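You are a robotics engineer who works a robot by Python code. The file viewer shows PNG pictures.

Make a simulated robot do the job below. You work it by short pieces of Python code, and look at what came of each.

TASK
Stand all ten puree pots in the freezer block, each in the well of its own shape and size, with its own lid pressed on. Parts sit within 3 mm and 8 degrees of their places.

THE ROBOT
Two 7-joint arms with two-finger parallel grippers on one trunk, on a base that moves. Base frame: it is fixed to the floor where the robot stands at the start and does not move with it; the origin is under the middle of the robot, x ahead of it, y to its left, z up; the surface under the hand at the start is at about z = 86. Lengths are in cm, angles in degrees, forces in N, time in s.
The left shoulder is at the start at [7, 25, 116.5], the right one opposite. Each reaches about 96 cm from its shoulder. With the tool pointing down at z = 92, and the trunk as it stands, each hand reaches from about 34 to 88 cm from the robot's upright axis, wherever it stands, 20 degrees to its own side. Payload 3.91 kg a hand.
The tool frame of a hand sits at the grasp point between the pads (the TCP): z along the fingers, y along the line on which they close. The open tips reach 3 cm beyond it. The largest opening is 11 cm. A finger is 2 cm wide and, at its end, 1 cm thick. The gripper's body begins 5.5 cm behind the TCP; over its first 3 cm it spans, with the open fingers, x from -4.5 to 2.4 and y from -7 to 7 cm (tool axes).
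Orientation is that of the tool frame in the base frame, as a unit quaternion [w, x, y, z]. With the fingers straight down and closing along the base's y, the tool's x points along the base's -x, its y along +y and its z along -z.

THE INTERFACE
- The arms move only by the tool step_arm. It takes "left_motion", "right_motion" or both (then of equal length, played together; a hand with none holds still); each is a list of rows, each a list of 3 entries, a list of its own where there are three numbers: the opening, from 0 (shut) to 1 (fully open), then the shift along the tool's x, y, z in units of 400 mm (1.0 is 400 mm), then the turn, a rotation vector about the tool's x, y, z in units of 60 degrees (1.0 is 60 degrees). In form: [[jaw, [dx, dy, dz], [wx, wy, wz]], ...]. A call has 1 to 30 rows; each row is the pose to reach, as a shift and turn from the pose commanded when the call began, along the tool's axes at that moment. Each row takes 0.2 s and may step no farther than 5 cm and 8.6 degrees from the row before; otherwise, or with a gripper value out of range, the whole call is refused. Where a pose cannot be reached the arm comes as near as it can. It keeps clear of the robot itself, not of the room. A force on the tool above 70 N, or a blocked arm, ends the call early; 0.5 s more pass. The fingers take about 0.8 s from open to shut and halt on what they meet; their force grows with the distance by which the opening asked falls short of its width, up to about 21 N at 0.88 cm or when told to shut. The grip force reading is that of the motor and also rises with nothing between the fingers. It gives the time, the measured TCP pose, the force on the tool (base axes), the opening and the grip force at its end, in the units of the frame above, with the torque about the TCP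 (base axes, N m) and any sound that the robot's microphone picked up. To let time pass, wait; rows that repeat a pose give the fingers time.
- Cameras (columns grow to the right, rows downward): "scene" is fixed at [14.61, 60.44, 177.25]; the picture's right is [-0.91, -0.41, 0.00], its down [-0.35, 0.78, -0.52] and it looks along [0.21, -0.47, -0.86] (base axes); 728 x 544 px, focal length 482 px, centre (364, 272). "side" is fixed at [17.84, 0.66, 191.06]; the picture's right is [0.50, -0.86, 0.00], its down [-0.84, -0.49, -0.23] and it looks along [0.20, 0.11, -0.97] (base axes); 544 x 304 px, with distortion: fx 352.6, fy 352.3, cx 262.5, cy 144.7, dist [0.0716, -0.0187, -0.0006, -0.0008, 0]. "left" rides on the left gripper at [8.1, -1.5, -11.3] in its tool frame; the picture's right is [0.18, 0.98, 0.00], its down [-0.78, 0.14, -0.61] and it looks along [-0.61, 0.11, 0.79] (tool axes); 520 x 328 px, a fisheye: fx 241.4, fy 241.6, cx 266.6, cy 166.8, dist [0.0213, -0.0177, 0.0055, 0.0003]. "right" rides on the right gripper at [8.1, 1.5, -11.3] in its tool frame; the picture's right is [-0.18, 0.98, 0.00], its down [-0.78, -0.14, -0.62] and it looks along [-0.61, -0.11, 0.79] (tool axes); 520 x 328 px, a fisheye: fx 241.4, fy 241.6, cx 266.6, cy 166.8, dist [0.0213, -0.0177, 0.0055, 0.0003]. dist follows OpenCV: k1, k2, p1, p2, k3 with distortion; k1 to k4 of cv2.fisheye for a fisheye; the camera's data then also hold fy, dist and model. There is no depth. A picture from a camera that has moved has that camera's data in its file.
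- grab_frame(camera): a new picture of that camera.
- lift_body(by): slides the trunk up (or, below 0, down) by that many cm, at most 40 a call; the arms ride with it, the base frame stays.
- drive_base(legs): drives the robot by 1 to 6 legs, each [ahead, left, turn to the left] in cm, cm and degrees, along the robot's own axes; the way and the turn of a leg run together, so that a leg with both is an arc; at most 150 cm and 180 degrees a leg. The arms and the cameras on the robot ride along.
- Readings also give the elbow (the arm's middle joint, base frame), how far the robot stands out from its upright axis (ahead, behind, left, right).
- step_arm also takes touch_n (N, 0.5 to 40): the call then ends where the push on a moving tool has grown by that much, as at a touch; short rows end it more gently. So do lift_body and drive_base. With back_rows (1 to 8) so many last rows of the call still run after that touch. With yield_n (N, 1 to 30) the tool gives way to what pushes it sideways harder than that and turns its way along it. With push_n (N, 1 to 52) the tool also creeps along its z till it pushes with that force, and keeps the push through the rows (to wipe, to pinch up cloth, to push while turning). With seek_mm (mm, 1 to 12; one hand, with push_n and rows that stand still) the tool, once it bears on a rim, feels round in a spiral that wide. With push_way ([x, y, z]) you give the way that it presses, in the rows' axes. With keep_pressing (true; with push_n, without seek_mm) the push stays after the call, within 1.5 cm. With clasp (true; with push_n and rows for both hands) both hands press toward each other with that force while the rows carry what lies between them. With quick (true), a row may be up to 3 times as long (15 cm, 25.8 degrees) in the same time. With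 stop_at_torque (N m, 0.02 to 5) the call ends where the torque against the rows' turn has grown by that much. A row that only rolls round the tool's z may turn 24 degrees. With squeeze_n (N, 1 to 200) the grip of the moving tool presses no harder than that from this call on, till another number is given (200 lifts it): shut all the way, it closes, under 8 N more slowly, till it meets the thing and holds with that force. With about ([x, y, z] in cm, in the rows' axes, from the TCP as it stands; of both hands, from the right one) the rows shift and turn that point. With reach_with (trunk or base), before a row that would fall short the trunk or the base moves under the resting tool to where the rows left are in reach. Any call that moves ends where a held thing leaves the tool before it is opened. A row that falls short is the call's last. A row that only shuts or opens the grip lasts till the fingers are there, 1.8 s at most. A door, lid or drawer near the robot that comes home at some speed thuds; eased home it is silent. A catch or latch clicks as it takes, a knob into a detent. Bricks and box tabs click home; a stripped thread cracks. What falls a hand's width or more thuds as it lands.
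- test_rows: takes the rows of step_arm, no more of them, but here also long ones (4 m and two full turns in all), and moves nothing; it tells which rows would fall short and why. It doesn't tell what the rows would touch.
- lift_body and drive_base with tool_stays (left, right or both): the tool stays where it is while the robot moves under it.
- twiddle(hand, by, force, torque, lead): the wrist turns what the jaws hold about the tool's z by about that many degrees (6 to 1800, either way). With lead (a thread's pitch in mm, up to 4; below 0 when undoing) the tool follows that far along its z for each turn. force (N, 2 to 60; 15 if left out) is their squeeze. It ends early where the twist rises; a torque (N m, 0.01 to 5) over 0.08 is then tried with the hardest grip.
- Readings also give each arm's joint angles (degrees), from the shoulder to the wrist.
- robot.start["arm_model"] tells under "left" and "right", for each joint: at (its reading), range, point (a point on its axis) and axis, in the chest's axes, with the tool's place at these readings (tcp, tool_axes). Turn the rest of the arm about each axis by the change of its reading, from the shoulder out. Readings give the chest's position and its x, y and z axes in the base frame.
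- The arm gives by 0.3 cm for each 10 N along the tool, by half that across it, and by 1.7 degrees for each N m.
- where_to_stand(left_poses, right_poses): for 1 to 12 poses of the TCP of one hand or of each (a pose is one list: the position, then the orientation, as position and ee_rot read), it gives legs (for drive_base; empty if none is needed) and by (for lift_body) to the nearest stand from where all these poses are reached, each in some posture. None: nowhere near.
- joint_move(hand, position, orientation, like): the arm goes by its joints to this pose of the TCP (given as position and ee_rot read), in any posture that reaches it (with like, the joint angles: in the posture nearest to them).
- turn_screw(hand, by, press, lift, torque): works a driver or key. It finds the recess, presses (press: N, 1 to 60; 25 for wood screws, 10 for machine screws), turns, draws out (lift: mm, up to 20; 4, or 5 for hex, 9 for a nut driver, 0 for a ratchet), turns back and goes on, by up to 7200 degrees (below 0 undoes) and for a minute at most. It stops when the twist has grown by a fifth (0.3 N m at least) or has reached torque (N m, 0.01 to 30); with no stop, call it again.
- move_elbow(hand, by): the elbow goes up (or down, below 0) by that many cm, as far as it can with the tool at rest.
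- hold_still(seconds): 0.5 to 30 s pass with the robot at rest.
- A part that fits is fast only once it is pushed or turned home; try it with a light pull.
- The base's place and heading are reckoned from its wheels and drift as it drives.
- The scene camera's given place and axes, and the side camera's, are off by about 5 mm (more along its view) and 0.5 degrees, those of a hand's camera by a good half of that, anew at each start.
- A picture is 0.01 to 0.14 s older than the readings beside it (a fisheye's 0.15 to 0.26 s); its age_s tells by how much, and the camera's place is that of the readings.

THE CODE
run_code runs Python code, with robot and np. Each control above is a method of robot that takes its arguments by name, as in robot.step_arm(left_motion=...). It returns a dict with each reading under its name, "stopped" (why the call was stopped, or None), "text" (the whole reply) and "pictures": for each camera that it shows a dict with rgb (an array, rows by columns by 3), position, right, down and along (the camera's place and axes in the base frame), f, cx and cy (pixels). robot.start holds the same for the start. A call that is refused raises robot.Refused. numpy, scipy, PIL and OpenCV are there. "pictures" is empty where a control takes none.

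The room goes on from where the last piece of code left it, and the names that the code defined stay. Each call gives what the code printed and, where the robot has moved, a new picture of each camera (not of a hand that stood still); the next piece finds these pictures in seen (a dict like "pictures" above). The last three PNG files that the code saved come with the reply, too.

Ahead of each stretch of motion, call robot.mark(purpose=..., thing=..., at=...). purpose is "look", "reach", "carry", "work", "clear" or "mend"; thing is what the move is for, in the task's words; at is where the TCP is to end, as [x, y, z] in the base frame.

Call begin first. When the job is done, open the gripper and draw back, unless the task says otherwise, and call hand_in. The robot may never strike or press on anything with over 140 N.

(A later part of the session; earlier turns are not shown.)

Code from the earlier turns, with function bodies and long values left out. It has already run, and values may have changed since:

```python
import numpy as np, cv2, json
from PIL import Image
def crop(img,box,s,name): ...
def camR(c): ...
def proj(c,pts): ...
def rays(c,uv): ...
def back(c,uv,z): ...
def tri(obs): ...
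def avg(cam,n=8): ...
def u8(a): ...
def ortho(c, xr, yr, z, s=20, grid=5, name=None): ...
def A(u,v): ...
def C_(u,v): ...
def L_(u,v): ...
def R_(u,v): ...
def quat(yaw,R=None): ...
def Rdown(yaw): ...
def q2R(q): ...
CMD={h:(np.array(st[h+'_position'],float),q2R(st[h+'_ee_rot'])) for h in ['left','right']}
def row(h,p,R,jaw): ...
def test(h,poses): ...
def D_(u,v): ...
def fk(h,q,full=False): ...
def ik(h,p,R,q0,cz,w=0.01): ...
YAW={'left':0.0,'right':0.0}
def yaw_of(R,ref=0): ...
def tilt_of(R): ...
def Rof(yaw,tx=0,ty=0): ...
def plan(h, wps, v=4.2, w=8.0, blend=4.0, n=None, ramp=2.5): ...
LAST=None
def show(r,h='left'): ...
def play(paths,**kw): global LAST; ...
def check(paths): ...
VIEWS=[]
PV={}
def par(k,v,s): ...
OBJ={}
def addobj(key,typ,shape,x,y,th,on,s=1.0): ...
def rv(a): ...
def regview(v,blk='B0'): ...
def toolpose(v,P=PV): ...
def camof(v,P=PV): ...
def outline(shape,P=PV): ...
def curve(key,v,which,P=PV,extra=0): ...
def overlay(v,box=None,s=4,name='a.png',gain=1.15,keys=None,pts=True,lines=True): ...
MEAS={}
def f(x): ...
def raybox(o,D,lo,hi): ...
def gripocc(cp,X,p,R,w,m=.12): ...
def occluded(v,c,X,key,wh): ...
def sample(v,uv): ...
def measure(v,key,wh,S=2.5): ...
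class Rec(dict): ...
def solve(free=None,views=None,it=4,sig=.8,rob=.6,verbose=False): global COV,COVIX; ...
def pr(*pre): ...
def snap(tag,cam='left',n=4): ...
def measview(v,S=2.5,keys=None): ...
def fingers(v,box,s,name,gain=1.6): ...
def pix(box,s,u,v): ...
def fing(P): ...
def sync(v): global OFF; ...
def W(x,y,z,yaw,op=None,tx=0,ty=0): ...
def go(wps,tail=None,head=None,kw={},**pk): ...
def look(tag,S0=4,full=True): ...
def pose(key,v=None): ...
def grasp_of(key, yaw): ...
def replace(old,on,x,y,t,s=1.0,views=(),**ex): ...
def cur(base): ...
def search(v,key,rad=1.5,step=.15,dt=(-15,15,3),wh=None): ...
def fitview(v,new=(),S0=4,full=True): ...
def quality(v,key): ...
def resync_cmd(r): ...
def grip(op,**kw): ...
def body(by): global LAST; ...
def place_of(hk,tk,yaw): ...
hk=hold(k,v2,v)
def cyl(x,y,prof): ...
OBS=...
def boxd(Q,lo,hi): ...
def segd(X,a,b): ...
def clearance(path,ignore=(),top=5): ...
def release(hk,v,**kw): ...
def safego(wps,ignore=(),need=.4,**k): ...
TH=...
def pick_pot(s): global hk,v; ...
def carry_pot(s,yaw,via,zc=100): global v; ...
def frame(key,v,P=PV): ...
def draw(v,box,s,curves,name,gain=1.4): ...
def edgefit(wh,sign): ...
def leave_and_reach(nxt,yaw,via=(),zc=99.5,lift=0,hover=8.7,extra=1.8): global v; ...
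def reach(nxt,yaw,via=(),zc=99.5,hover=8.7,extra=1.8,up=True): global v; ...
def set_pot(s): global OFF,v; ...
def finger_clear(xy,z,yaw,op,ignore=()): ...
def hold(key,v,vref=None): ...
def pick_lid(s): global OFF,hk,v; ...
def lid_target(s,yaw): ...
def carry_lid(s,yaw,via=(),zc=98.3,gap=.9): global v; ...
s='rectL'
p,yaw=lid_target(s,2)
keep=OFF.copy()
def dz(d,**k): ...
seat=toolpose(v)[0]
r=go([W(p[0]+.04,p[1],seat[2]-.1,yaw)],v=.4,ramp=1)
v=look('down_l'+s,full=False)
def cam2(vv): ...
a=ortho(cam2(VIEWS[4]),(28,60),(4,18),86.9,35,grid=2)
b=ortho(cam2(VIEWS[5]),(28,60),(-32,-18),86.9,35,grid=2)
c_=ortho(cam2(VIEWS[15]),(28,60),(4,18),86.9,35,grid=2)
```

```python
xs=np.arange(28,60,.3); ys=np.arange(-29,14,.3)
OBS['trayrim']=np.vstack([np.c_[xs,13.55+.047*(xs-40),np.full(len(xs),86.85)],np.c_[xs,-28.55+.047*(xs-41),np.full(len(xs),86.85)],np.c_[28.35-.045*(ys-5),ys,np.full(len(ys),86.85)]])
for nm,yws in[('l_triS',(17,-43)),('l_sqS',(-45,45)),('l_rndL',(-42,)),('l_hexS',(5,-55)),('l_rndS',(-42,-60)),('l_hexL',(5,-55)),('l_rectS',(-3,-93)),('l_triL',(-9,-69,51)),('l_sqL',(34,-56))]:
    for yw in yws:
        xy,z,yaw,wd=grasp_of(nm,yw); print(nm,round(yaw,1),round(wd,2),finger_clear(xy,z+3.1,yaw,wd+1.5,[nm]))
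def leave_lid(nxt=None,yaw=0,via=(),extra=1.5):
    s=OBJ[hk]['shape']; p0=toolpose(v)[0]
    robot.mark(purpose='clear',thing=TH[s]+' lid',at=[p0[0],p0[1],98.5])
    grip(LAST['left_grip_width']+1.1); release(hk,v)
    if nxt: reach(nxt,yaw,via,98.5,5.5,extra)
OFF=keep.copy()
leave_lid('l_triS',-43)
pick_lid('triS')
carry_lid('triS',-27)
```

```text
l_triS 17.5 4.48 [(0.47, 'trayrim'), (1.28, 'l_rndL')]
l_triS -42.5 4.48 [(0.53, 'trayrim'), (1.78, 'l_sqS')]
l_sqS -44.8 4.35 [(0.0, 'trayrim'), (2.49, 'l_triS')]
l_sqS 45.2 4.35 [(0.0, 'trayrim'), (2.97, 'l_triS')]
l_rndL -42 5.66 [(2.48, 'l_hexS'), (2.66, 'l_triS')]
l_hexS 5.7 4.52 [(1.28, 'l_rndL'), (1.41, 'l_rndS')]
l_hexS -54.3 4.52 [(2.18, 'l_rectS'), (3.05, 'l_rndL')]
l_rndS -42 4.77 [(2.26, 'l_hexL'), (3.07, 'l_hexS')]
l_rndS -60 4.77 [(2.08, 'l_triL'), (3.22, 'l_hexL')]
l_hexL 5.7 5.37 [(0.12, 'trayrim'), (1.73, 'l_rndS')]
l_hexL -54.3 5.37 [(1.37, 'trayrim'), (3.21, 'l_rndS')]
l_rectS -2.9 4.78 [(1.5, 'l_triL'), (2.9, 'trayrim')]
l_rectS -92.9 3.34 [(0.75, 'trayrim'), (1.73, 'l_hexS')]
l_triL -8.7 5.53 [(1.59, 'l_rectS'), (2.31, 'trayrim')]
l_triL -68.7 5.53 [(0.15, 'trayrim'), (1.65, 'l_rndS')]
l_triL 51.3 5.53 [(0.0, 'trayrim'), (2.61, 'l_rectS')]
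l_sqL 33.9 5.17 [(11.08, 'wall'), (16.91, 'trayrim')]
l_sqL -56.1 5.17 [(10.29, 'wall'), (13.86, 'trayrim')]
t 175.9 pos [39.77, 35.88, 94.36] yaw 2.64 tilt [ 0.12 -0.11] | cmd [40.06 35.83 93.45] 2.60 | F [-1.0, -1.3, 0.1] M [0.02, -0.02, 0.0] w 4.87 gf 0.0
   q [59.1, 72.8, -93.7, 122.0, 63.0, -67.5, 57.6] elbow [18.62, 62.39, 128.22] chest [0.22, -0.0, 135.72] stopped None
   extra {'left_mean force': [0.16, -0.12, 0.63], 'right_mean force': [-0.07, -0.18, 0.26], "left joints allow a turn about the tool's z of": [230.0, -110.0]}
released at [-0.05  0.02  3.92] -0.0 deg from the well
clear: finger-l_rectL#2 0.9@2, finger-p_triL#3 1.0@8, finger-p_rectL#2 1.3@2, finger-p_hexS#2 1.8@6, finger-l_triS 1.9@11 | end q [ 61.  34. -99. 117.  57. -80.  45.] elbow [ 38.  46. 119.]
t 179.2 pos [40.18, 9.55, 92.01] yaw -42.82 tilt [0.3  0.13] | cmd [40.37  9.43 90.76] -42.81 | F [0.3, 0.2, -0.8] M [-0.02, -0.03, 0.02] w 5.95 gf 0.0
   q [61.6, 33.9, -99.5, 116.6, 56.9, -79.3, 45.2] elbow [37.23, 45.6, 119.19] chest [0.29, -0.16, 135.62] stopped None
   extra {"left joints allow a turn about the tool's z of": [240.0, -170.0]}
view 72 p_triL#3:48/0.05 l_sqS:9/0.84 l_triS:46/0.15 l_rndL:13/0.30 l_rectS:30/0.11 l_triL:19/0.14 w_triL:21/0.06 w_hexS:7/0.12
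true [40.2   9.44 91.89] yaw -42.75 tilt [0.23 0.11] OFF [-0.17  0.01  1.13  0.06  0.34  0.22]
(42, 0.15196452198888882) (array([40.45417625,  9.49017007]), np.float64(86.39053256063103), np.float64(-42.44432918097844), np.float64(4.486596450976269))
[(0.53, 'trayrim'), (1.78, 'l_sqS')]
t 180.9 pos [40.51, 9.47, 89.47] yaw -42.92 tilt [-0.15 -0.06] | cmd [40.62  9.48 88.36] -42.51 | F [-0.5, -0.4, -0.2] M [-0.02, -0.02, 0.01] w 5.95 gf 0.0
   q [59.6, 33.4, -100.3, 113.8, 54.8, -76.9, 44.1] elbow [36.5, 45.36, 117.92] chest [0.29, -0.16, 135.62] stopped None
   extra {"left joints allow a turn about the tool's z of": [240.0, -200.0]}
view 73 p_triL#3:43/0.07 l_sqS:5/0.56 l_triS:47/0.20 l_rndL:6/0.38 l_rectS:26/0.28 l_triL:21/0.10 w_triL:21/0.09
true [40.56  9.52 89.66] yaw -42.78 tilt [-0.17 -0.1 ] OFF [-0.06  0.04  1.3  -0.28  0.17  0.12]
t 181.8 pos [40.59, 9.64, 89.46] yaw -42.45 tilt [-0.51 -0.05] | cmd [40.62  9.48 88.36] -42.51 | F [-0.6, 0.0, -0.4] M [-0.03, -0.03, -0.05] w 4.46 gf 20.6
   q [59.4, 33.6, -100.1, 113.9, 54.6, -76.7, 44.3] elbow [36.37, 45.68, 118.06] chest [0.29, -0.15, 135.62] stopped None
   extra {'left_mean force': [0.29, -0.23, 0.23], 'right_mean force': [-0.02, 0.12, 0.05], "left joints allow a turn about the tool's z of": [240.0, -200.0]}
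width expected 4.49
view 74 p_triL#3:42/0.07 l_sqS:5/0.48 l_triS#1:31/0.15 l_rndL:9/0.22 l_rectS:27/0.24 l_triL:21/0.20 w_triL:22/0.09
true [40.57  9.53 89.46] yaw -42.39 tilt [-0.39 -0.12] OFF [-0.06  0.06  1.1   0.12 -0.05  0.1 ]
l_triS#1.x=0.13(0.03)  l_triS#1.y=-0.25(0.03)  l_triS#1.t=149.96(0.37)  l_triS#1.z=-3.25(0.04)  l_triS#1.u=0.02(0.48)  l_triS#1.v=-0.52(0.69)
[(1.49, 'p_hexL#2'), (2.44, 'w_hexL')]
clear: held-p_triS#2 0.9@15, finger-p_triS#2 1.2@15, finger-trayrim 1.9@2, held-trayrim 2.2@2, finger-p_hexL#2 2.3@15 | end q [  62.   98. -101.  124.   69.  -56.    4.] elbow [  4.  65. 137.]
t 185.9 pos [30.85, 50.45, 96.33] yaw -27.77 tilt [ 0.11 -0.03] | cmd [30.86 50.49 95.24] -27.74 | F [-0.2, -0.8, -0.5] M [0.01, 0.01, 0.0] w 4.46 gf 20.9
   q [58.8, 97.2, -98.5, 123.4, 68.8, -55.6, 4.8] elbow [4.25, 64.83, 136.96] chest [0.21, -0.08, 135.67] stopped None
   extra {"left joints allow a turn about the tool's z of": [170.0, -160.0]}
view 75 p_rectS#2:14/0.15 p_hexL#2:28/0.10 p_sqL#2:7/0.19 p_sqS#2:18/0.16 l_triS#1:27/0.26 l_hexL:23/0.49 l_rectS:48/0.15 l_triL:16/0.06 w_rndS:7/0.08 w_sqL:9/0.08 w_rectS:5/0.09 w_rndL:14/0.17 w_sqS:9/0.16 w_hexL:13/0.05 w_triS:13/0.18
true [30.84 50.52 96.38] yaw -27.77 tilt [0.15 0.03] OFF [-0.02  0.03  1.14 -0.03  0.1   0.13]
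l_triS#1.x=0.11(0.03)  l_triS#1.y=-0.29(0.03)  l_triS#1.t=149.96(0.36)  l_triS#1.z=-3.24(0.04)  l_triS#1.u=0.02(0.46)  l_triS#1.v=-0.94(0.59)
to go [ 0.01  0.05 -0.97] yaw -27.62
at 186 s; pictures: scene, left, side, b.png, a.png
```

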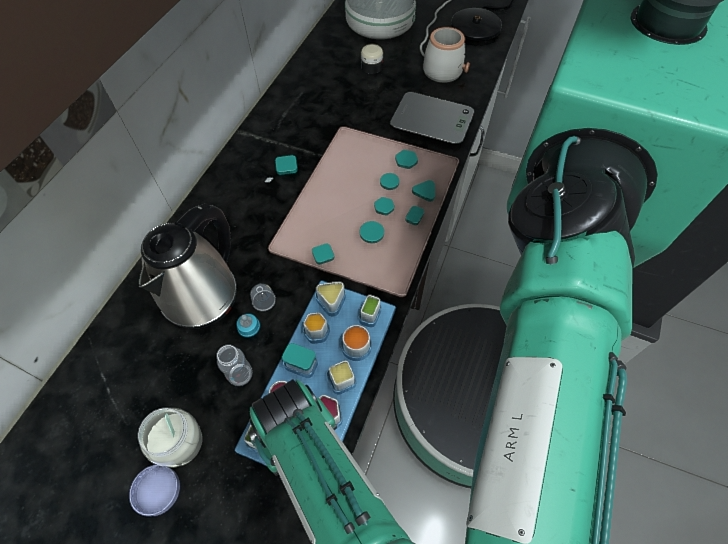

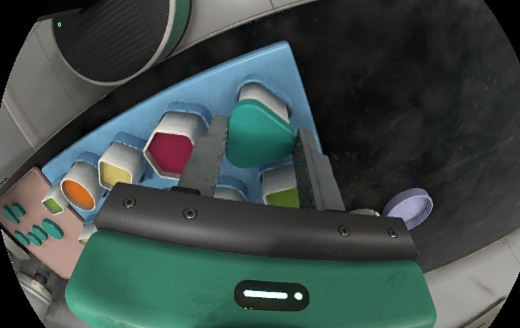

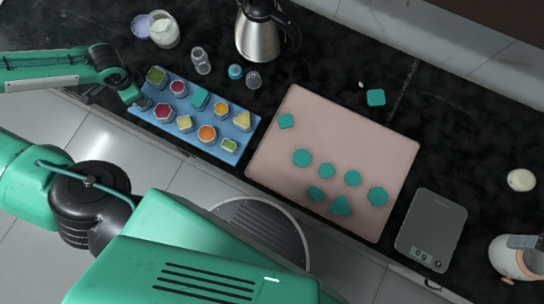

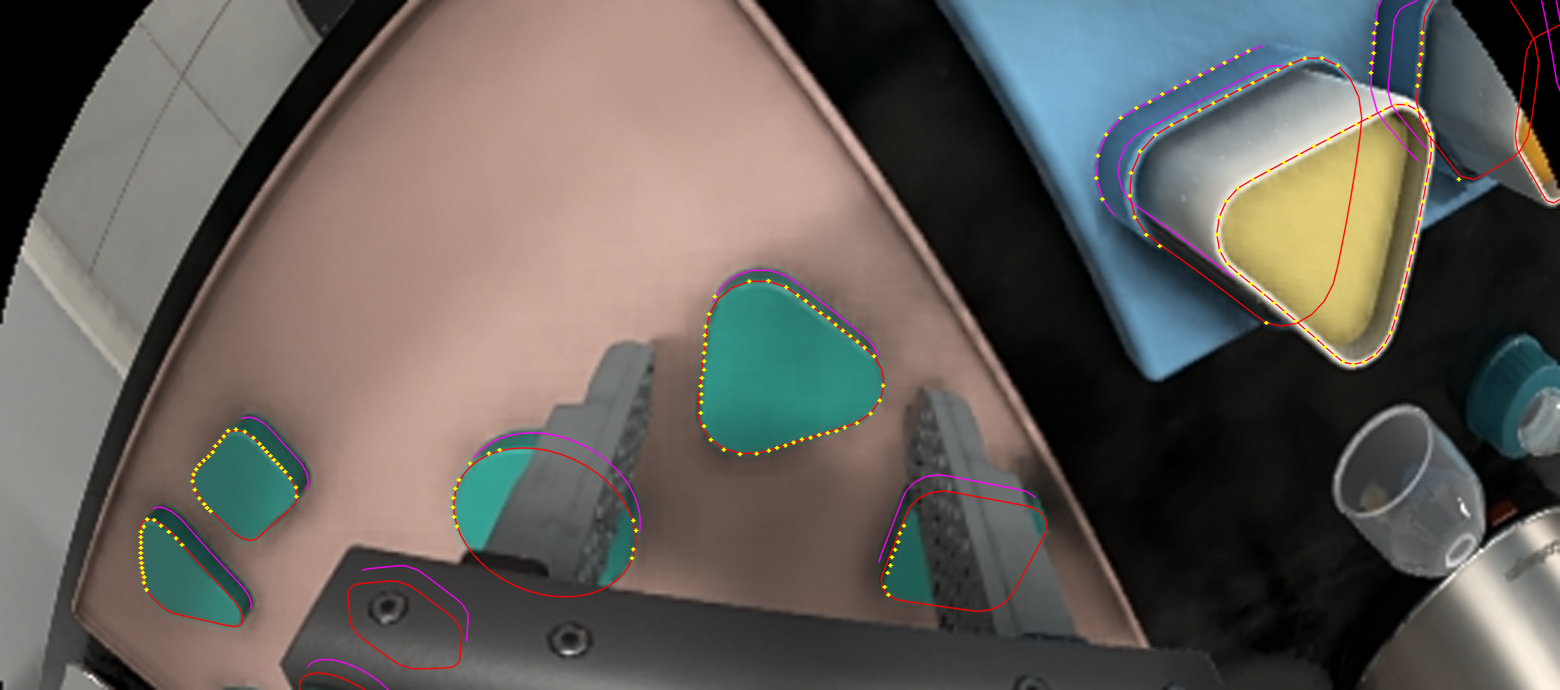

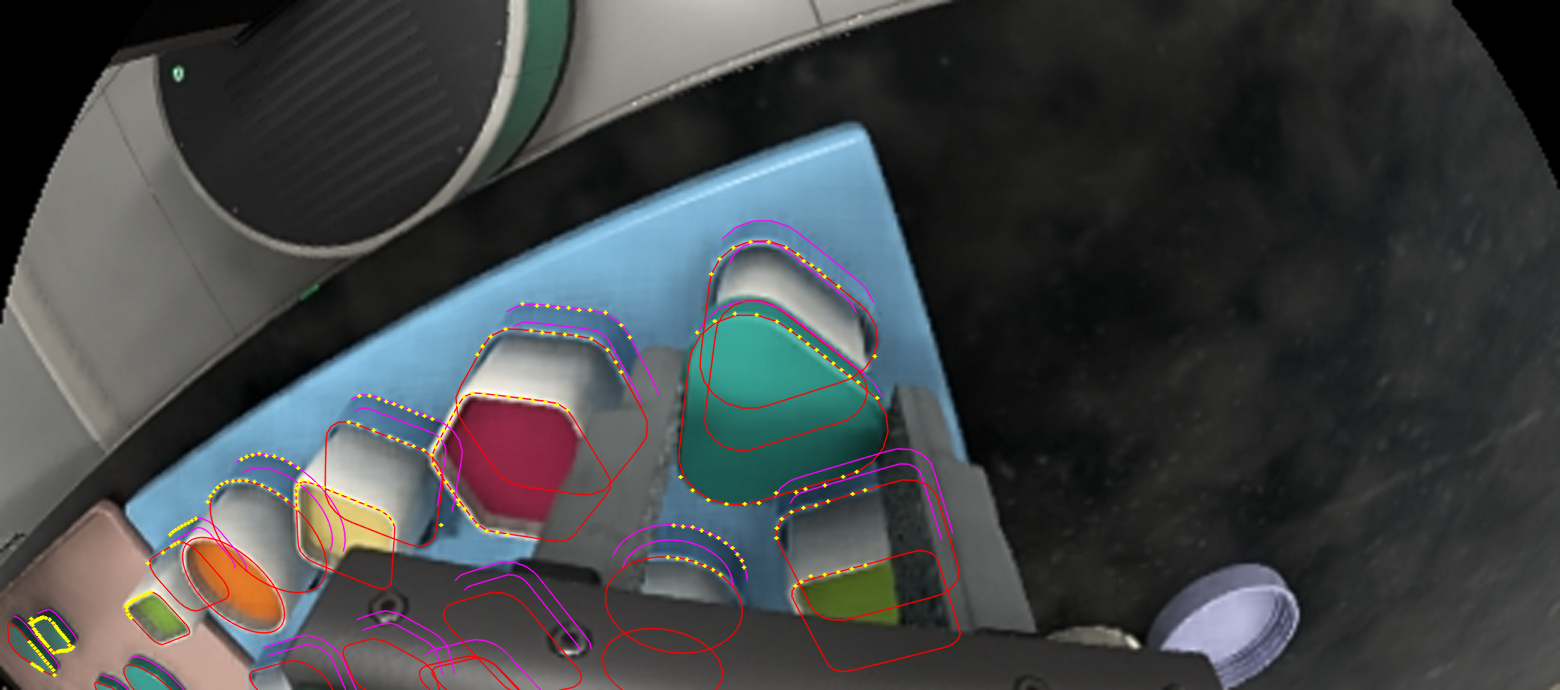

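```python
RES={}
def seat_lid(s):
    global v,OFF,keep,p,yaw
    p,yaw=lid_target(s,YAW['left']); keep=OFF.copy(); heard=[]
    assert np.linalg.norm((p-toolpose(v)[0])[:2])<.5 and quality(v,hk)[0]>=15
    def depth(tag):
        global v
        v=look(tag+s,full=False); d=toolpose(v)[0]-lid_target(s,yaw)[0]; print('>>',tag,'lid from rim',d.round(2),'F',LAST['left_ft_force'],LAST.get('left_mean force'),'heard',LAST.get('heard')); heard.append(LAST.get('heard')); return d
    r=go([W(p[0],p[1],p[2]+.45,yaw),W(p[0],p[1],p[2]-.65,yaw)],v=.25,ramp=1.2,kw=dict(touch_n=10))
    d=depth('on_l'); assert r['stopped'] is None and d[2]<-.25
    robot.mark(purpose='work',thing=TH[s]+' lid',at=[p[0],p[1],p[2]-.63])
    r=dz(-.75,v=.22,ramp=1,kw=dict(touch_n=28))
    d=depth('press_l'); assert r['stopped'] is None and any(h and 'snap' in h for h in heard) and d[2]<-.5
    pull(s,p,yaw,toolpose(v)[0][2]); RES[s]=(d[2],heard)
def pull(s,p,yaw,zs):
    global v,OFF
    OFF=keep.copy()
    r=go([W(p[0],p[1],zs+.45,yaw)],v=.8,ramp=1,tail=[None]*3); print('>> pull',r.get('left_mean force'),r['left_torque'],r.get('heard'))
    assert not r.get('heard') and r['stopped'] is None
    r=go([W(p[0],p[1],zs-.22,yaw)],v=.4,ramp=1)
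    v=look('down_l'+s,full=False); d=toolpose(v)[0]-lid_target(s,yaw)[0]; print('>> down',d.round(2),r['left_ft_force'],r.get('heard')); OFF=keep.copy()
    assert not r.get('heard') and d[2]<-.4
seat_lid('triS')
```

```text
t 187.8 pos [30.61, 50.52, 94.82] yaw -27.77 tilt [ 0.08 -0.14] | cmd [30.87 50.54 93.62] -27.59 | F [-0.1, 1.2, 2.0] M [-0.06, 0.0, 0.01] w 4.46 gf 21.1
   q [57.5, 95.9, -99.5, 122.0, 67.4, -53.5, 5.7] elbow [5.08, 64.97, 136.63] chest [0.21, -0.08, 135.67] stopped None
   extra {"left joints allow a turn about the tool's z of": [170.0, -160.0]}
view 76 p_rectS#2:14/0.12 p_hexL#2:22/0.11 l_triS#1:30/0.24 l_hexL:8/0.21 l_rectS:37/0.12 l_triL:7/0.30 w_sqL:9/0.05 w_rndL:7/0.05 w_sqS:6/0.10 w_hexL:12/0.06 w_triS:12/0.22
true [30.81 50.51 94.9 ] yaw -27.74 tilt [ 0.13 -0.15] OFF [-0.06 -0.04  1.28 -0.15  0.23 -0.02]
>> on_l lid from rim [-0.05 -0.07 -0.53] F [-0.1, 1.2, 2.0] None heard None
t 189.0 pos [30.82, 50.47, 94.74] yaw -27.66 tilt [ 0.2  -0.17] | cmd [30.87 50.54 92.87] -27.59 | F [-0.8, 3.4, 17.5] M [0.02, 0.07, -0.03] w 4.48 gf 21.2
   q [57.3, 95.5, -99.5, 121.5, 67.3, -53.3, 5.7] elbow [5.05, 64.84, 136.1] chest [0.17, -0.08, 135.74] stopped None
   extra {"left joints allow a turn about the tool's z of": [170.0, -160.0], 'heard': 'snap'}
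view 77 p_rectS#2:14/0.12 p_hexL#2:21/0.10 l_triS#1:30/0.15 l_hexL:6/0.09 l_rectS:33/0.09 l_triL:6/0.29 w_sqL:7/0.06 w_rndL:7/0.13 w_sqS:13/0.09 w_hexL:12/0.13 w_triS:11/0.22
true [30.84 50.53 94.71] yaw -27.73 tilt [ 0.21 -0.11] OFF [-0.03 -0.02  1.83 -0.14  0.31  0.02]
>> press_l lid from rim [-0.02 -0.04 -0.72] F [-0.8, 3.4, 17.5] None heard snap
t 190.3 pos [30.87, 50.59, 95.12] yaw -27.77 tilt [0.25 0.06] | cmd [30.87 50.54 94.01] -27.59 | F [-0.1, -0.5, -0.2] M [0.02, 0.01, 0.02] w 4.46 gf 20.8
   q [57.4, 96.1, -98.9, 122.2, 67.7, -54.0, 5.4] elbow [4.9, 65.09, 136.47] chest [0.26, 0.11, 135.62] stopped None
   extra {'left_mean force': [-0.24, 0.62, -0.62], 'right_mean force': [-0.17, -0.17, -0.38], "left joints allow a turn about the tool's z of": [170.0, -160.0]}
>> pull [-0.24, 0.62, -0.62] [0.02, 0.01, 0.02] None
t 191.2 pos [30.82, 50.52, 94.57] yaw -27.66 tilt [ 0.22 -0.05] | cmd [30.87 50.54 93.34] -27.59 | F [-1.0, 1.7, 7.1] M [0.05, 0.03, -0.01] w 4.46 gf 21.0
   q [57.0, 95.5, -99.2, 121.6, 67.3, -53.3, 5.8] elbow [5.55, 64.97, 136.26] chest [0.32, -0.01, 135.67] stopped None
   extra {"left joints allow a turn about the tool's z of": [170.0, -160.0]}
view 78 p_rectS#2:14/0.11 p_hexL#2:21/0.13 p_rndL#2:5/0.22 l_triS#1:31/0.25 l_hexL:7/0.11 l_rectS:33/0.13 l_triL:6/0.38 w_sqL:11/0.14 w_rectS:7/0.27 w_rndL:8/0.09 w_sqS:12/0.21 w_hexL:10/0.10 w_triS:13/0.22
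true [30.91 50.53 94.69] yaw -27.73 tilt [ 0.19 -0.05] OFF [ 0.04 -0.01  1.35 -0.14  0.28  0.07]
>> down [ 0.06 -0.04 -0.74] [-1.0, 1.7, 7.1] None
at 191 s; pictures: scene, left, side
```

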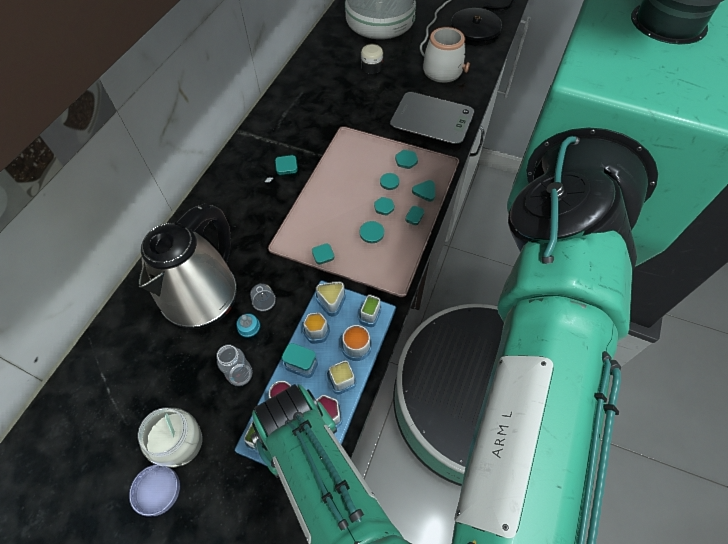

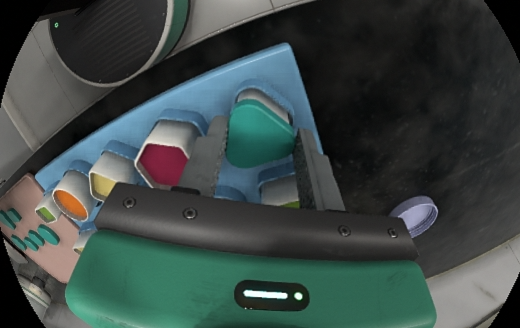

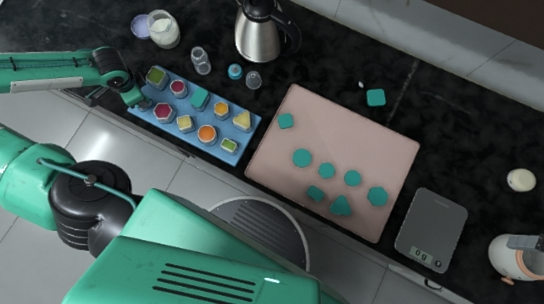

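```python
def cross(nxt,y=14):
    a=toolpose(v)[0][:2]; b=pose(cur(nxt))[0][:2]; return [a+(b-a)*(y-a[1])/(b[1]-a[1])]
leave_lid('l_rndL',-42,cross('l_rndL'))
pick_lid('rndL')
carry_lid('rndL',-42)
def block_ok(v):
    rs=np.concatenate([m['r'] for k,m in MEAS.items() if k[0]==v['id'] and OBJ[k[1]]['on'] in('b','pot')]); n=(abs(rs)<.6).sum()
    d=np.array([PV['v%d.%d'%(v['id'],i)] for i in range(3)]); print('block inliers',n,'of',len(rs),'pose fix',d.round(2))
    return n>80 and n>.75*len(rs) and np.linalg.norm(d)<.35 and quality(v,'w_'+OBJ[hk]['shape'])[0]>=5
assert block_ok(v)
seat_lid('rndL')
```

```text
t 192.6 pos [30.9, 50.51, 94.78] yaw -27.77 tilt [0.14 0.08] | cmd [30.87 50.54 93.34] -27.59 | F [0.5, -0.2, 0.6] M [0.01, -0.02, -0.04] w 5.6 gf 0.0
   q [57.0, 95.5, -99.0, 121.7, 67.6, -53.6, 5.6] elbow [5.41, 65.03, 136.33] chest [0.19, 0.03, 135.69] stopped None
   extra {'left_mean force': [-0.33, 0.42, -0.26], 'right_mean force': [0.33, -0.18, 0.0], "left joints allow a turn about the tool's z of": [170.0, -160.0]}
released at [ 0.12 -0.09  3.65] -0.4 deg from the well
clear: finger-l_triS#2 1.2@2, finger-p_triS#2 1.3@2, finger-p_hexL#2 1.8@2, finger-l_rndL 1.9@17, finger-l_rectL#2 3.0@7 | end q [ 59.  21. -96. 110.  57. -85.  50.] elbow [ 40.  37. 115.]
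t 197.1 pos [40.33, 0.84, 91.82] yaw -42.09 tilt [-0.21  0.08] | cmd [40.53  0.65 90.73] -41.97 | F [-0.9, -0.3, 1.0] M [0.0, 0.01, 0.01] w 7.2 gf 0.0
   q [58.3, 21.4, -95.6, 109.5, 56.3, -84.3, 49.2] elbow [38.97, 37.97, 115.47] chest [0.37, -0.13, 135.64] stopped None
   extra {"left joints allow a turn about the tool's z of": [240.0, -170.0]}
view 79 l_sqS:46/0.19 l_rndL:40/0.18 l_hexS:10/0.36 l_rectS:48/0.14 l_triL:32/0.19 w_triL:5/0.04
true [40.54  0.76 91.73] yaw -42.05 tilt [-0.2   0.08] OFF [ 0.01  0.1   1.   -0.08 -0.11  0.21]
(39, 0.17743076573206418) (array([40.50190153,  0.68043801]), np.float64(86.36999070946594), -42, np.float64(5.670070178886717))
[(2.47, 'l_hexS'), (3.94, 'l_rectS')]
t 198.6 pos [40.5, 0.76, 89.6] yaw -41.94 tilt [ 0.17 -0.19] | cmd [40.49  0.58 88.47] -41.89 | F [0.0, -0.1, 0.5] M [0.01, -0.01, 0.0] w 7.2 gf 0.0
   q [56.8, 20.8, -96.7, 107.2, 54.1, -82.8, 48.6] elbow [38.64, 37.5, 114.45] chest [0.37, -0.12, 135.64] stopped None
   extra {"left joints allow a turn about the tool's z of": [240.0, -180.0]}
view 80 l_sqS:43/0.27 l_rndL:44/0.19 l_rectS:47/0.16 l_triL:25/0.26
true [40.42  0.69 89.7 ] yaw -42.09 tilt [ 0.11 -0.22] OFF [-0.07  0.12  1.23 -0.2   0.01 -0.01]
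t 199.6 pos [40.45, 0.63, 89.6] yaw -42.09 tilt [ 0.21 -0.08] | cmd [40.49  0.58 88.47] -41.89 | F [-0.2, -0.2, 0.5] M [0.0, 0.0, -0.02] w 5.57 gf 21.1
   q [56.8, 20.7, -96.6, 107.0, 54.3, -82.9, 48.5] elbow [38.85, 37.14, 114.61] chest [0.37, -0.12, 135.64] stopped None
   extra {'left_mean force': [-0.19, 0.26, -0.06], 'right_mean force': [-0.09, 0.16, -0.03], "left joints allow a turn about the tool's z of": [240.0, -180.0]}
width expected 5.67
view 81 l_sqS:43/0.19 l_rndL#1:36/0.79 l_rectS:47/0.26 l_triL:25/0.21
true [40.5   0.65 89.53] yaw -42.10 tilt [ 0.23 -0.1 ] OFF [ 0.01  0.07  1.06 -0.21  0.12  0.11]
l_rndL#1.x=0.17(0.03)  l_rndL#1.y=0.02(0.03)  l_rndL#1.t=69.35(4.96)  l_rndL#1.z=-3.32(0.04)  l_rndL#1.u=-0.02(0.48)  l_rndL#1.v=-0.26(0.73)
[(2.12, 'p_rectS#2'), (2.23, 'p_sqS#2')]
clear: held-p_rndL#2 0.9@12, finger-p_rndL#2 1.2@12, held-p_sqS#2 2.4@12, finger-p_sqS#2 2.5@12, finger-p_rectS#2 2.6@12 | end q [ 58.  70. -98. 138.  53. -74.  33.] elbow [ 21.  62. 127.]
t 203.0 pos [31.57, 28.16, 96.38] yaw -41.58 tilt [ 0.07 -0.15] | cmd [31.64 28.12 95.34] -41.79 | F [0.0, -1.0, -0.5] M [0.04, 0.0, -0.01] w 5.57 gf 20.8
   q [56.5, 69.2, -97.1, 137.5, 52.3, -74.3, 32.8] elbow [20.23, 61.61, 126.37] chest [0.31, -0.02, 135.7] stopped None
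   extra {"left joints allow a turn about the tool's z of": [220.0, -140.0]}
view 82 p_hexL#2:42/0.13 p_hexS#2:5/0.17 p_sqL#2:28/0.07 p_sqS#2:48/0.10 p_rndS#2:48/0.08 l_rndL#1:32/0.54 l_rectL#2:47/0.25 w_triL:6/0.21 w_hexS:7/0.56 w_rectL:15/0.10 w_rndS:19/0.09 w_sqL:19/0.05 w_rndL:18/0.20 w_sqS:14/0.19 w_hexL:9/0.03
true [31.58 28.17 96.32] yaw -41.70 tilt [ 0.08 -0.09] OFF [-0.05  0.05  0.98  0.09  0.21  0.02]
l_rndL#1.x=0.14(0.03)  l_rndL#1.y=0.02(0.02)  l_rndL#1.t=71.29(3.10)  l_rndL#1.z=-3.30(0.04)  l_rndL#1.u=-0.00(0.44)  l_rndL#1.v=-0.85(0.52)
to go [ 0.09  0.   -0.86] yaw -42
block inliers 350 of 381 pose fix [ 0.05  0.11 -0.01]
t 205.1 pos [31.59, 28.2, 95.03] yaw -41.58 tilt [ 0.17 -0.19] | cmd [31.73 28.13 93.83] -41.88 | F [0.2, 0.2, 1.8] M [0.1, -0.02, -0.04] w 5.57 gf 20.7
   q [57.2, 68.4, -99.7, 136.1, 50.8, -72.7, 33.3] elbow [20.98, 61.64, 126.52] chest [0.3, 0.04, 135.48] stopped None
   extra {"left joints allow a turn about the tool's z of": [220.0, -140.0]}
view 83 p_hexL#2:43/0.07 p_sqL#2:21/0.13 p_sqS#2:48/0.12 p_rndS#2:48/0.08 l_rndL#1:31/0.84 l_rectL#2:39/0.24 w_rectL:13/0.06 w_rndS:18/0.08 w_sqL:22/0.06 w_rndL:18/0.19 w_sqS:12/0.29 w_hexL:12/0.07
true [31.65 28.15 94.93] yaw -41.71 tilt [ 0.1  -0.13] OFF [-0.08  0.02  1.1   0.16  0.3  -0.12]
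>> on_l lid from rim [-0.02 -0.03 -0.56] F [0.2, 0.2, 1.8] None heard None
t 206.3 pos [31.65, 28.25, 94.63] yaw -41.58 tilt [ 0.13 -0.3 ] | cmd [31.73 28.13 93.08] -41.88 | F [-0.2, 2.9, 13.2] M [0.05, -0.02, 0.08] w 5.57 gf 20.8
   q [56.9, 68.3, -99.7, 135.7, 50.6, -72.4, 33.4] elbow [20.69, 61.32, 125.86] chest [0.16, -0.05, 135.54] stopped None
   extra {"left joints allow a turn about the tool's z of": [220.0, -140.0], 'heard': 'snap'}
view 84 p_hexL#2:43/0.11 p_sqL#2:19/0.08 p_sqS#2:48/0.11 p_rndS#2:48/0.09 l_rndL#1:31/1.07 l_rectL#2:39/0.30 w_hexS:5/0.38 w_rectL:12/0.11 w_rndS:21/0.13 w_sqL:19/0.12 w_rndL:16/0.17 w_sqS:13/0.21 w_hexL:12/0.16
true [31.7  28.14 94.74] yaw -41.62 tilt [ 0.14 -0.22] OFF [-0.03  0.01  1.67  0.25  0.34 -0.2 ]
>> press_l lid from rim [ 0.04 -0.05 -0.74] F [-0.2, 2.9, 13.2] None heard snap
t 207.6 pos [31.72, 28.14, 95.28] yaw -41.73 tilt [ 0.21 -0.08] | cmd [31.73 28.13 94.21] -41.88 | F [0.8, 1.9, -0.1] M [0.06, 0.01, -0.01] w 5.56 gf 20.7
   q [57.4, 68.4, -99.3, 136.4, 51.4, -73.2, 33.2] elbow [20.88, 61.33, 126.53] chest [0.37, -0.04, 135.52] stopped None
   extra {'left_mean force': [0.09, 1.38, -0.98], 'right_mean force': [-0.06, 0.27, -0.04], "left joints allow a turn about the tool's z of": [220.0, -140.0]}
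>> pull [0.09, 1.38, -0.98] [0.06, 0.01, -0.01] None
t 208.6 pos [31.65, 28.18, 94.62] yaw -41.58 tilt [ 0.17 -0.19] | cmd [31.73 28.13 93.54] -41.88 | F [-0.1, 0.6, 3.4] M [-0.02, -0.05, 0.02] w 5.56 gf 21.0
   q [56.7, 68.3, -99.5, 135.7, 50.5, -72.4, 33.2] elbow [20.67, 61.42, 126.34] chest [0.28, -0.02, 135.5] stopped None
   extra {"left joints allow a turn about the tool's z of": [220.0, -140.0]}
view 85 p_hexL#2:41/0.09 p_sqL#2:19/0.13 p_sqS#2:48/0.12 p_rndS#2:48/0.07 l_rndL#1:27/1.00 l_rectL#2:39/0.22 w_hexS:5/0.22 w_rectL:13/0.10 w_rndS:20/0.11 w_sqL:19/0.09 w_rndL:14/0.12 w_sqS:13/0.24 w_hexL:10/0.08
true [31.76 28.1  94.71] yaw -41.74 tilt [ 0.17 -0.2 ] OFF [ 0.03 -0.03  1.18  0.14  0.38 -0.18]
>> down [ 0.12 -0.11 -0.77] [-0.1, 0.6, 3.4] None
at 209 s; pictures: scene, left, side, b.png, a.png
```

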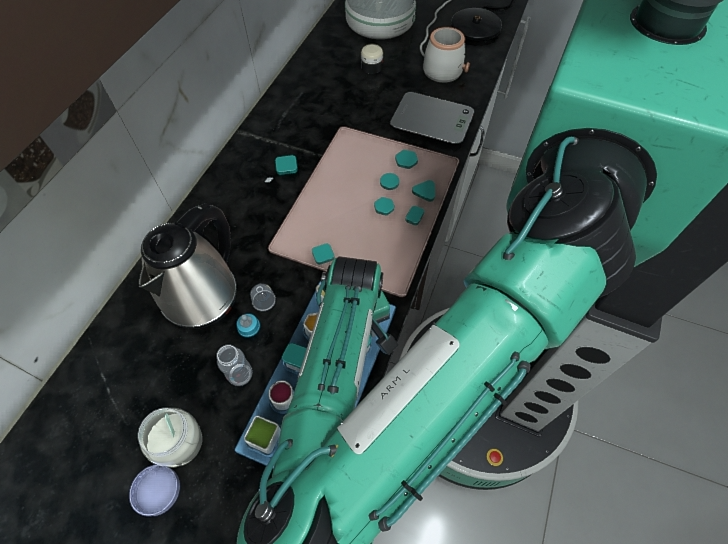

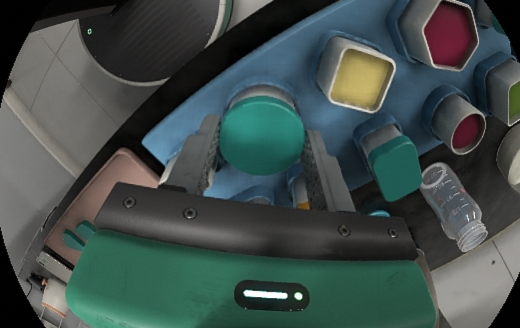

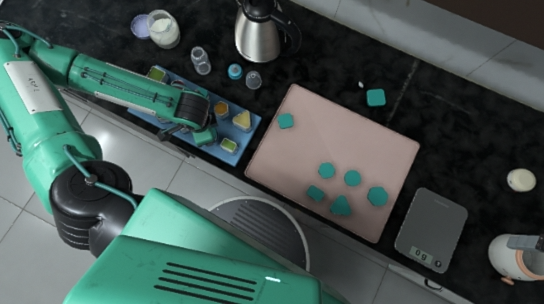

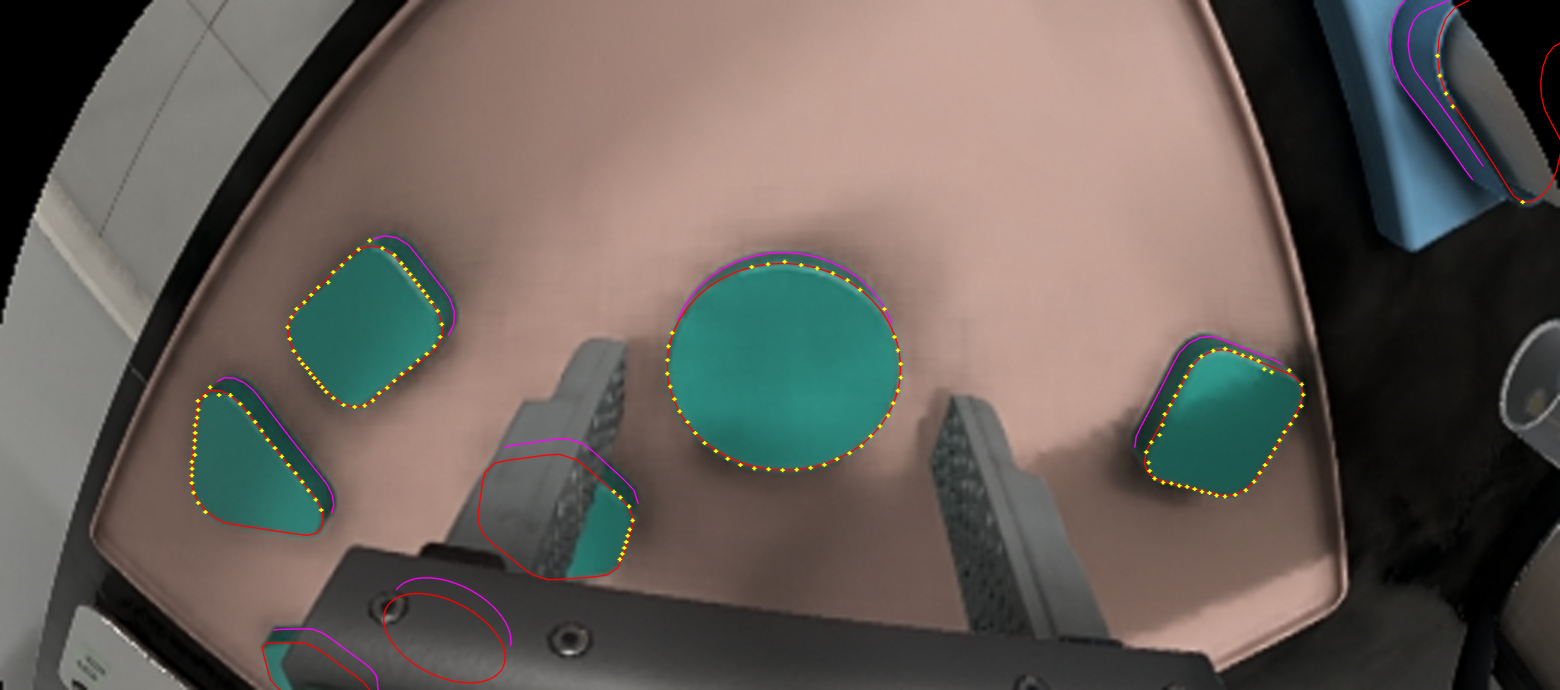

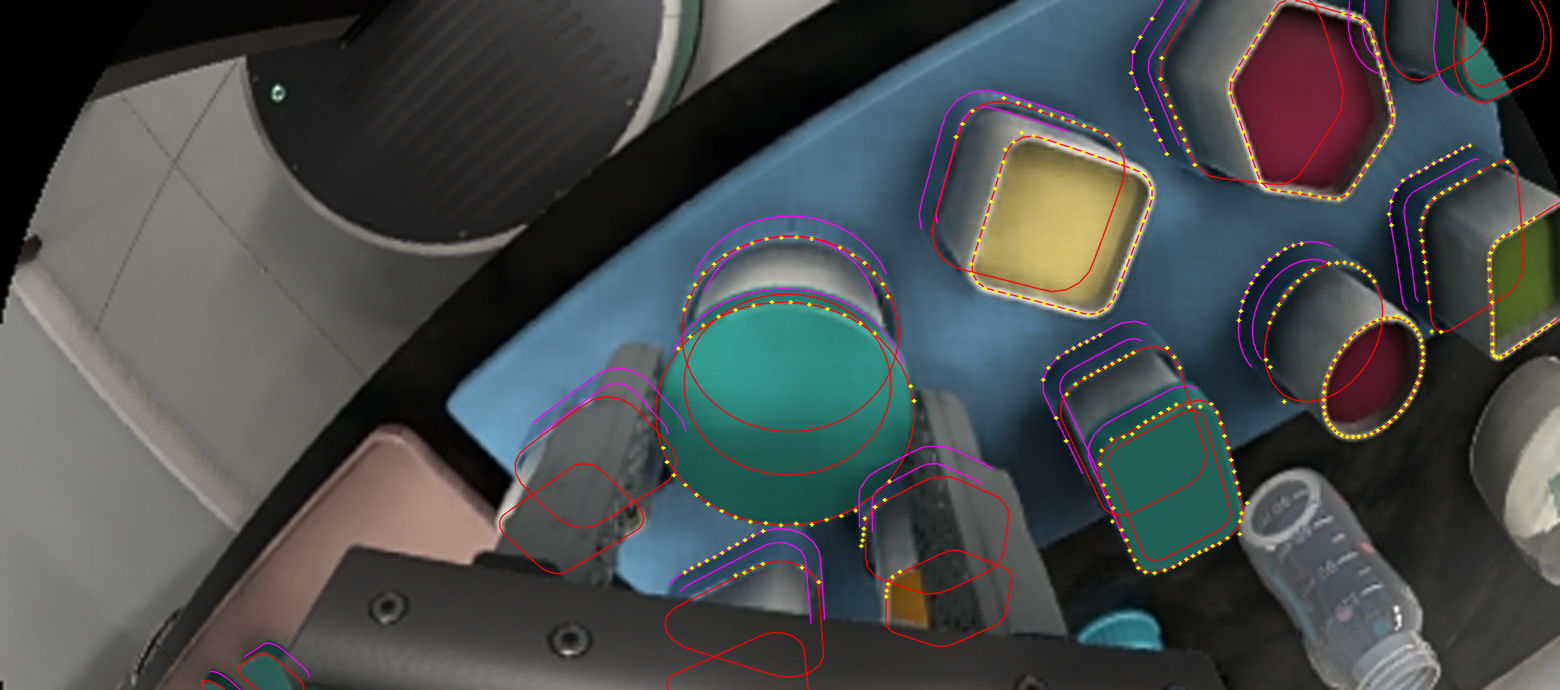

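```python
def pick_lid(s,shift=0,need=.3):
    global v,hk,OFF
    k=cur('l_'+s); assert quality(v,k)[0]>=20,quality(v,k)
    xy,z,yaw,wd=grasp_of(k,YAW['left']); assert np.linalg.norm(xy-toolpose(v)[0][:2])<.7
    xy=xy+shift*Rdown(yaw)[:2,1]
    fc=finger_clear(xy,z+3.1,yaw,LAST['left_grip_width'],[k]); print(fc); assert fc[0][0]>need
    robot.mark(purpose='reach',thing=TH[s]+' lid',at=[*xy,z+3.1])
    r=go([W(*xy,z+4.4,yaw),W(*xy,z+3.04,yaw)],v=.5,ramp=1.2,kw=dict(touch_n=6))
    v0=look('at_l'+s,full=False); assert quality(v0,k)[0]>=15 and toolpose(v0)[0][2]<z+3.35,quality(v0,k)
    r=grip(0,squeeze_n=200); print('width expected %.2f'%wd); assert abs(r['left_grip_width']-wd)<.3
    v=snap('held_l'+s); hk=hold(k,v,v0); par(hk+'.z',PV[hk+'.z']+.05,.07); fitview(v,full=False); pr(hk)
leave_lid('l_sqS',-45,cross('l_sqS'),extra=1.1)
pick_lid('sqS',-.13,.08)
carry_lid('sqS',-42)
assert block_ok(v)
seat_lid('sqS')
```

```text
t 209.9 pos [31.69, 28.15, 94.61] yaw -41.58 tilt [ 0.21 -0.08] | cmd [31.73 28.13 93.54] -41.88 | F [0.0, -0.7, 0.6] M [-0.06, 0.02, -0.02] w 6.66 gf 0.0
   q [56.7, 68.2, -99.4, 135.7, 50.8, -72.5, 33.1] elbow [20.47, 61.43, 126.24] chest [0.31, -0.08, 135.59] stopped None
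   extra {'left_mean force': [-0.24, 0.5, 0.86], 'right_mean force': [0.05, 0.03, 0.17], "left joints allow a turn about the tool's z of": [220.0, -140.0]}
released at [ 0.13 -0.15  3.62] -0.0 deg from the well
clear: finger-l_rndL#2 1.4@2, finger-p_rndL#2 1.5@2, finger-l_sqS 1.8@10, finger-trayrim 2.0@10, finger-p_rectS#2 2.3@2 | end q [ 62.  33. -94. 106.  62. -78.  32.] elbow [ 38.  45. 119.]
t 212.3 pos [48.02, 10.62, 91.97] yaw -44.67 tilt [-0.21  0.09] | cmd [48.13 10.55 90.87] -44.69 | F [-1.2, 0.4, -0.3] M [-0.01, -0.01, -0.01] w 5.36 gf 0.1
   q [62.2, 33.3, -94.0, 105.7, 62.0, -78.3, 31.5] elbow [37.65, 45.41, 119.51] chest [0.4, -0.24, 135.5] stopped None
   extra {"left joints allow a turn about the tool's z of": [210.0, -190.0]}
view 86 l_sqS:47/0.15 l_hexS:24/0.10 l_hexL:6/0.20 l_rectS:48/0.29 l_triL:48/0.14
true [48.04 10.55 91.9 ] yaw -44.68 tilt [-0.14  0.19] OFF [-0.09 -0.01  1.02  0.02  0.07  0.2 ]
(44, 0.14860580126982945) (array([48.07931301, 10.60367508]), np.float64(86.34698138830692), np.float64(-44.522637054423676), np.float64(4.356257288306268))
[(0.14, 'trayrim'), (8.04, 'cap')]
t 214.1 pos [48.06, 10.42, 89.46] yaw -44.56 tilt [ 0.21 -0.09] | cmd [48.08 10.52 88.36] -44.54 | F [0.1, -0.2, 0.6] M [0.01, 0.01, 0.03] w 5.37 gf 0.4
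   q [60.3, 32.3, -94.9, 103.3, 59.7, -76.6, 31.2] elbow [37.36, 44.7, 118.19] chest [0.39, -0.24, 135.5] stopped None
   extra {"left joints allow a turn about the tool's z of": [220.0, -200.0]}
view 87 l_sqS:45/0.20 l_hexS:19/0.09 l_hexL:8/0.15 l_rectS:36/0.28 l_triL:28/0.16
true [48.02 10.4  89.43] yaw -44.61 tilt [ 0.26 -0.14] OFF [-0.05 -0.12  1.07 -0.07  0.32  0.06]
t 215.1 pos [48.01, 10.43, 89.47] yaw -44.67 tilt [ 0.11 -0.04] | cmd [48.08 10.52 88.36] -44.54 | F [0.1, 0.6, 0.2] M [0.02, 0.03, 0.02] w 4.32 gf 21.3
   q [60.2, 32.4, -94.8, 103.4, 59.7, -76.5, 31.1] elbow [37.45, 44.79, 117.96] chest [0.4, -0.25, 135.5] stopped None
   extra {'left_mean force': [-0.16, 0.22, 0.33], 'right_mean force': [-0.1, 0.24, -0.02], "left joints allow a turn about the tool's z of": [220.0, -200.0]}
width expected 4.36
view 88 l_sqS#1:29/0.13 l_hexS:18/0.15 l_hexL:6/0.19 l_rectS:36/0.25 l_triL:28/0.25
true [48.04 10.4  89.4 ] yaw -44.67 tilt [ 0.13 -0.08] OFF [-0.04 -0.12  1.04 -0.13  0.2   0.12]
l_sqS#1.x=-0.06(0.04)  l_sqS#1.y=-0.01(0.03)  l_sqS#1.t=89.98(0.37)  l_sqS#1.z=-3.00(0.06)  l_sqS#1.u=0.03(0.47)  l_sqS#1.v=-0.43(0.60)
[(1.8, 'p_hexL#2'), (1.82, 'l_rndL#2')]
clear: held-p_sqS#2 0.9@12, finger-p_sqS#2 0.9@12, finger-trayrim 1.7@2, held-trayrim 1.8@2, finger-l_rndL#2 2.2@12 | end q [ 58.  82. -98. 136.  56. -67.  19.] elbow [ 14.  64. 131.]
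t 218.0 pos [31.41, 35.58, 96.07] yaw -42.20 tilt [-0.04 -0.11] | cmd [31.45 35.6  95.01] -42.28 | F [0.3, -0.5, 0.3] M [0.02, -0.01, -0.02] w 4.32 gf 21.2
   q [56.7, 81.2, -97.5, 134.8, 55.7, -66.2, 19.2] elbow [13.59, 64.34, 130.86] chest [0.44, -0.03, 135.63] stopped None
   extra {"left joints allow a turn about the tool's z of": [190.0, -150.0]}
view 89 p_hexL#2:48/0.08 p_sqL#2:48/0.07 p_rndS#2:47/0.16 l_sqS#1:28/0.19 l_triS#2:34/0.28 l_rndL#2:10/0.11 w_hexS:7/0.11 w_rndS:16/0.09 w_sqL:21/0.20 w_rectS:6/0.16 w_rndL:12/0.14 w_sqS:14/0.08 w_hexL:16/0.37 w_triS:12/0.15
true [31.46 35.54 96.08] yaw -42.23 tilt [-0.17 -0.09] OFF [ 0.01 -0.06  1.07  0.05  0.02  0.03]
l_sqS#1.x=-0.07(0.04)  l_sqS#1.y=-0.00(0.03)  l_sqS#1.t=89.95(0.36)  l_sqS#1.z=-3.00(0.06)  l_sqS#1.u=0.07(0.45)  l_sqS#1.v=-0.42(0.53)
to go [-0.06 -0.07 -0.93] yaw -42.39
block inliers 334 of 356 pose fix [-0.    0.01  0.03]
t 219.8 pos [31.2, 35.55, 94.7] yaw -42.20 tilt [ 0.07 -0.15] | cmd [31.39 35.53 93.43] -42.44 | F [0.6, 0.4, 8.0] M [0.01, 0.02, 0.01] w 4.32 gf 21.0
   q [55.2, 80.1, -98.1, 133.5, 53.9, -64.9, 19.9] elbow [14.03, 64.25, 130.42] chest [0.24, 0.05, 135.61] stopped None
   extra {"left joints allow a turn about the tool's z of": [190.0, -150.0]}
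view 90 p_hexL#2:47/0.14 p_sqL#2:48/0.05 p_rndS#2:47/0.15 l_sqS#1:28/0.15 l_triS#2:38/0.25 l_rndL#2:10/0.15 w_rndS:17/0.10 w_sqL:24/0.09 w_rndL:10/0.10 w_sqS:15/0.12 w_hexL:15/0.22 w_triS:13/0.12
true [31.33 35.5  94.67] yaw -42.19 tilt [-0.09 -0.14] OFF [-0.06 -0.03  1.24  0.25 -0.06 -0.11]
>> on_l lid from rim [-0.07  0.03 -0.5 ] F [0.6, 0.4, 8.0] None heard None
t 221.1 pos [31.29, 35.43, 94.49] yaw -42.20 tilt [ 0.07 -0.15] | cmd [31.39 35.53 92.68] -42.44 | F [0.0, 2.9, 22.2] M [0.06, -0.01, -0.05] w 4.39 gf 20.4
   q [55.0, 79.8, -98.0, 133.1, 53.6, -64.9, 19.9] elbow [14.28, 63.87, 130.15] chest [0.06, -0.04, 135.54] stopped None
   extra {"left joints allow a turn about the tool's z of": [190.0, -150.0], 'heard': 'snap'}
view 91 p_hexL#2:47/0.12 p_sqL#2:48/0.06 p_rndS#2:47/0.16 l_sqS#1:28/0.10 l_triS#2:39/0.27 l_rndL#2:10/0.19 w_rndS:20/0.09 w_sqL:21/0.06 w_rndL:10/0.11 w_sqS:14/0.21 w_hexL:17/0.22 w_triS:13/0.08
true [31.38 35.48 94.53] yaw -42.22 tilt [ 0.07 -0.27] OFF [-0.01 -0.04  1.85  0.22  0.09 -0.24]
>> press_l lid from rim [-0.02  0.01 -0.63] F [0.0, 2.9, 22.2] None heard snap
t 222.4 pos [31.34, 35.53, 94.95] yaw -42.20 tilt [-0.08 -0.21] | cmd [31.39 35.53 93.91] -42.44 | F [2.5, -0.1, -0.9] M [-0.01, -0.2, 0.01] w 4.33 gf 21.3
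   q [55.1, 80.5, -97.6, 134.0, 53.9, -65.1, 19.9] elbow [14.19, 64.08, 130.56] chest [0.41, 0.03, 135.64] stopped None
   extra {'left_mean force': [2.67, 0.31, -0.85], 'right_mean force': [0.17, -0.05, -0.11], "left joints allow a turn about the tool's z of": [190.0, -150.0]}
>> pull [2.67, 0.31, -0.85] [-0.01, -0.2, 0.01] None
t 223.2 pos [31.3, 35.66, 94.51] yaw -42.20 tilt [-0.08 -0.21] | cmd [31.39 35.53 93.24] -42.44 | F [2.9, -0.4, 3.2] M [0.02, -0.11, 0.0] w 4.33 gf 20.8
   q [54.7, 80.1, -97.8, 133.4, 53.4, -64.7, 20.1] elbow [13.91, 63.99, 130.14] chest [0.39, 0.02, 135.65] stopped None
   extra {"left joints allow a turn about the tool's z of": [190.0, -150.0]}
view 92 p_hexL#2:48/0.12 p_sqL#2:48/0.07 p_rndS#2:47/0.11 l_sqS#1:25/0.14 l_triS#2:38/0.28 l_rndL#2:10/0.39 w_rndS:18/0.11 w_sqL:23/0.08 w_rndL:11/0.14 w_sqS:9/0.19 w_hexL:14/0.27 w_triS:13/0.09
true [31.38 35.51 94.6 ] yaw -42.17 tilt [-0.12 -0.38] OFF [-0.02 -0.01  1.36  0.27 -0.1  -0.35]
>> down [ 0.    0.02 -0.55] [2.9, -0.4, 3.2] None
at 223 s; pictures: scene, left, side, b.png, a.png
```

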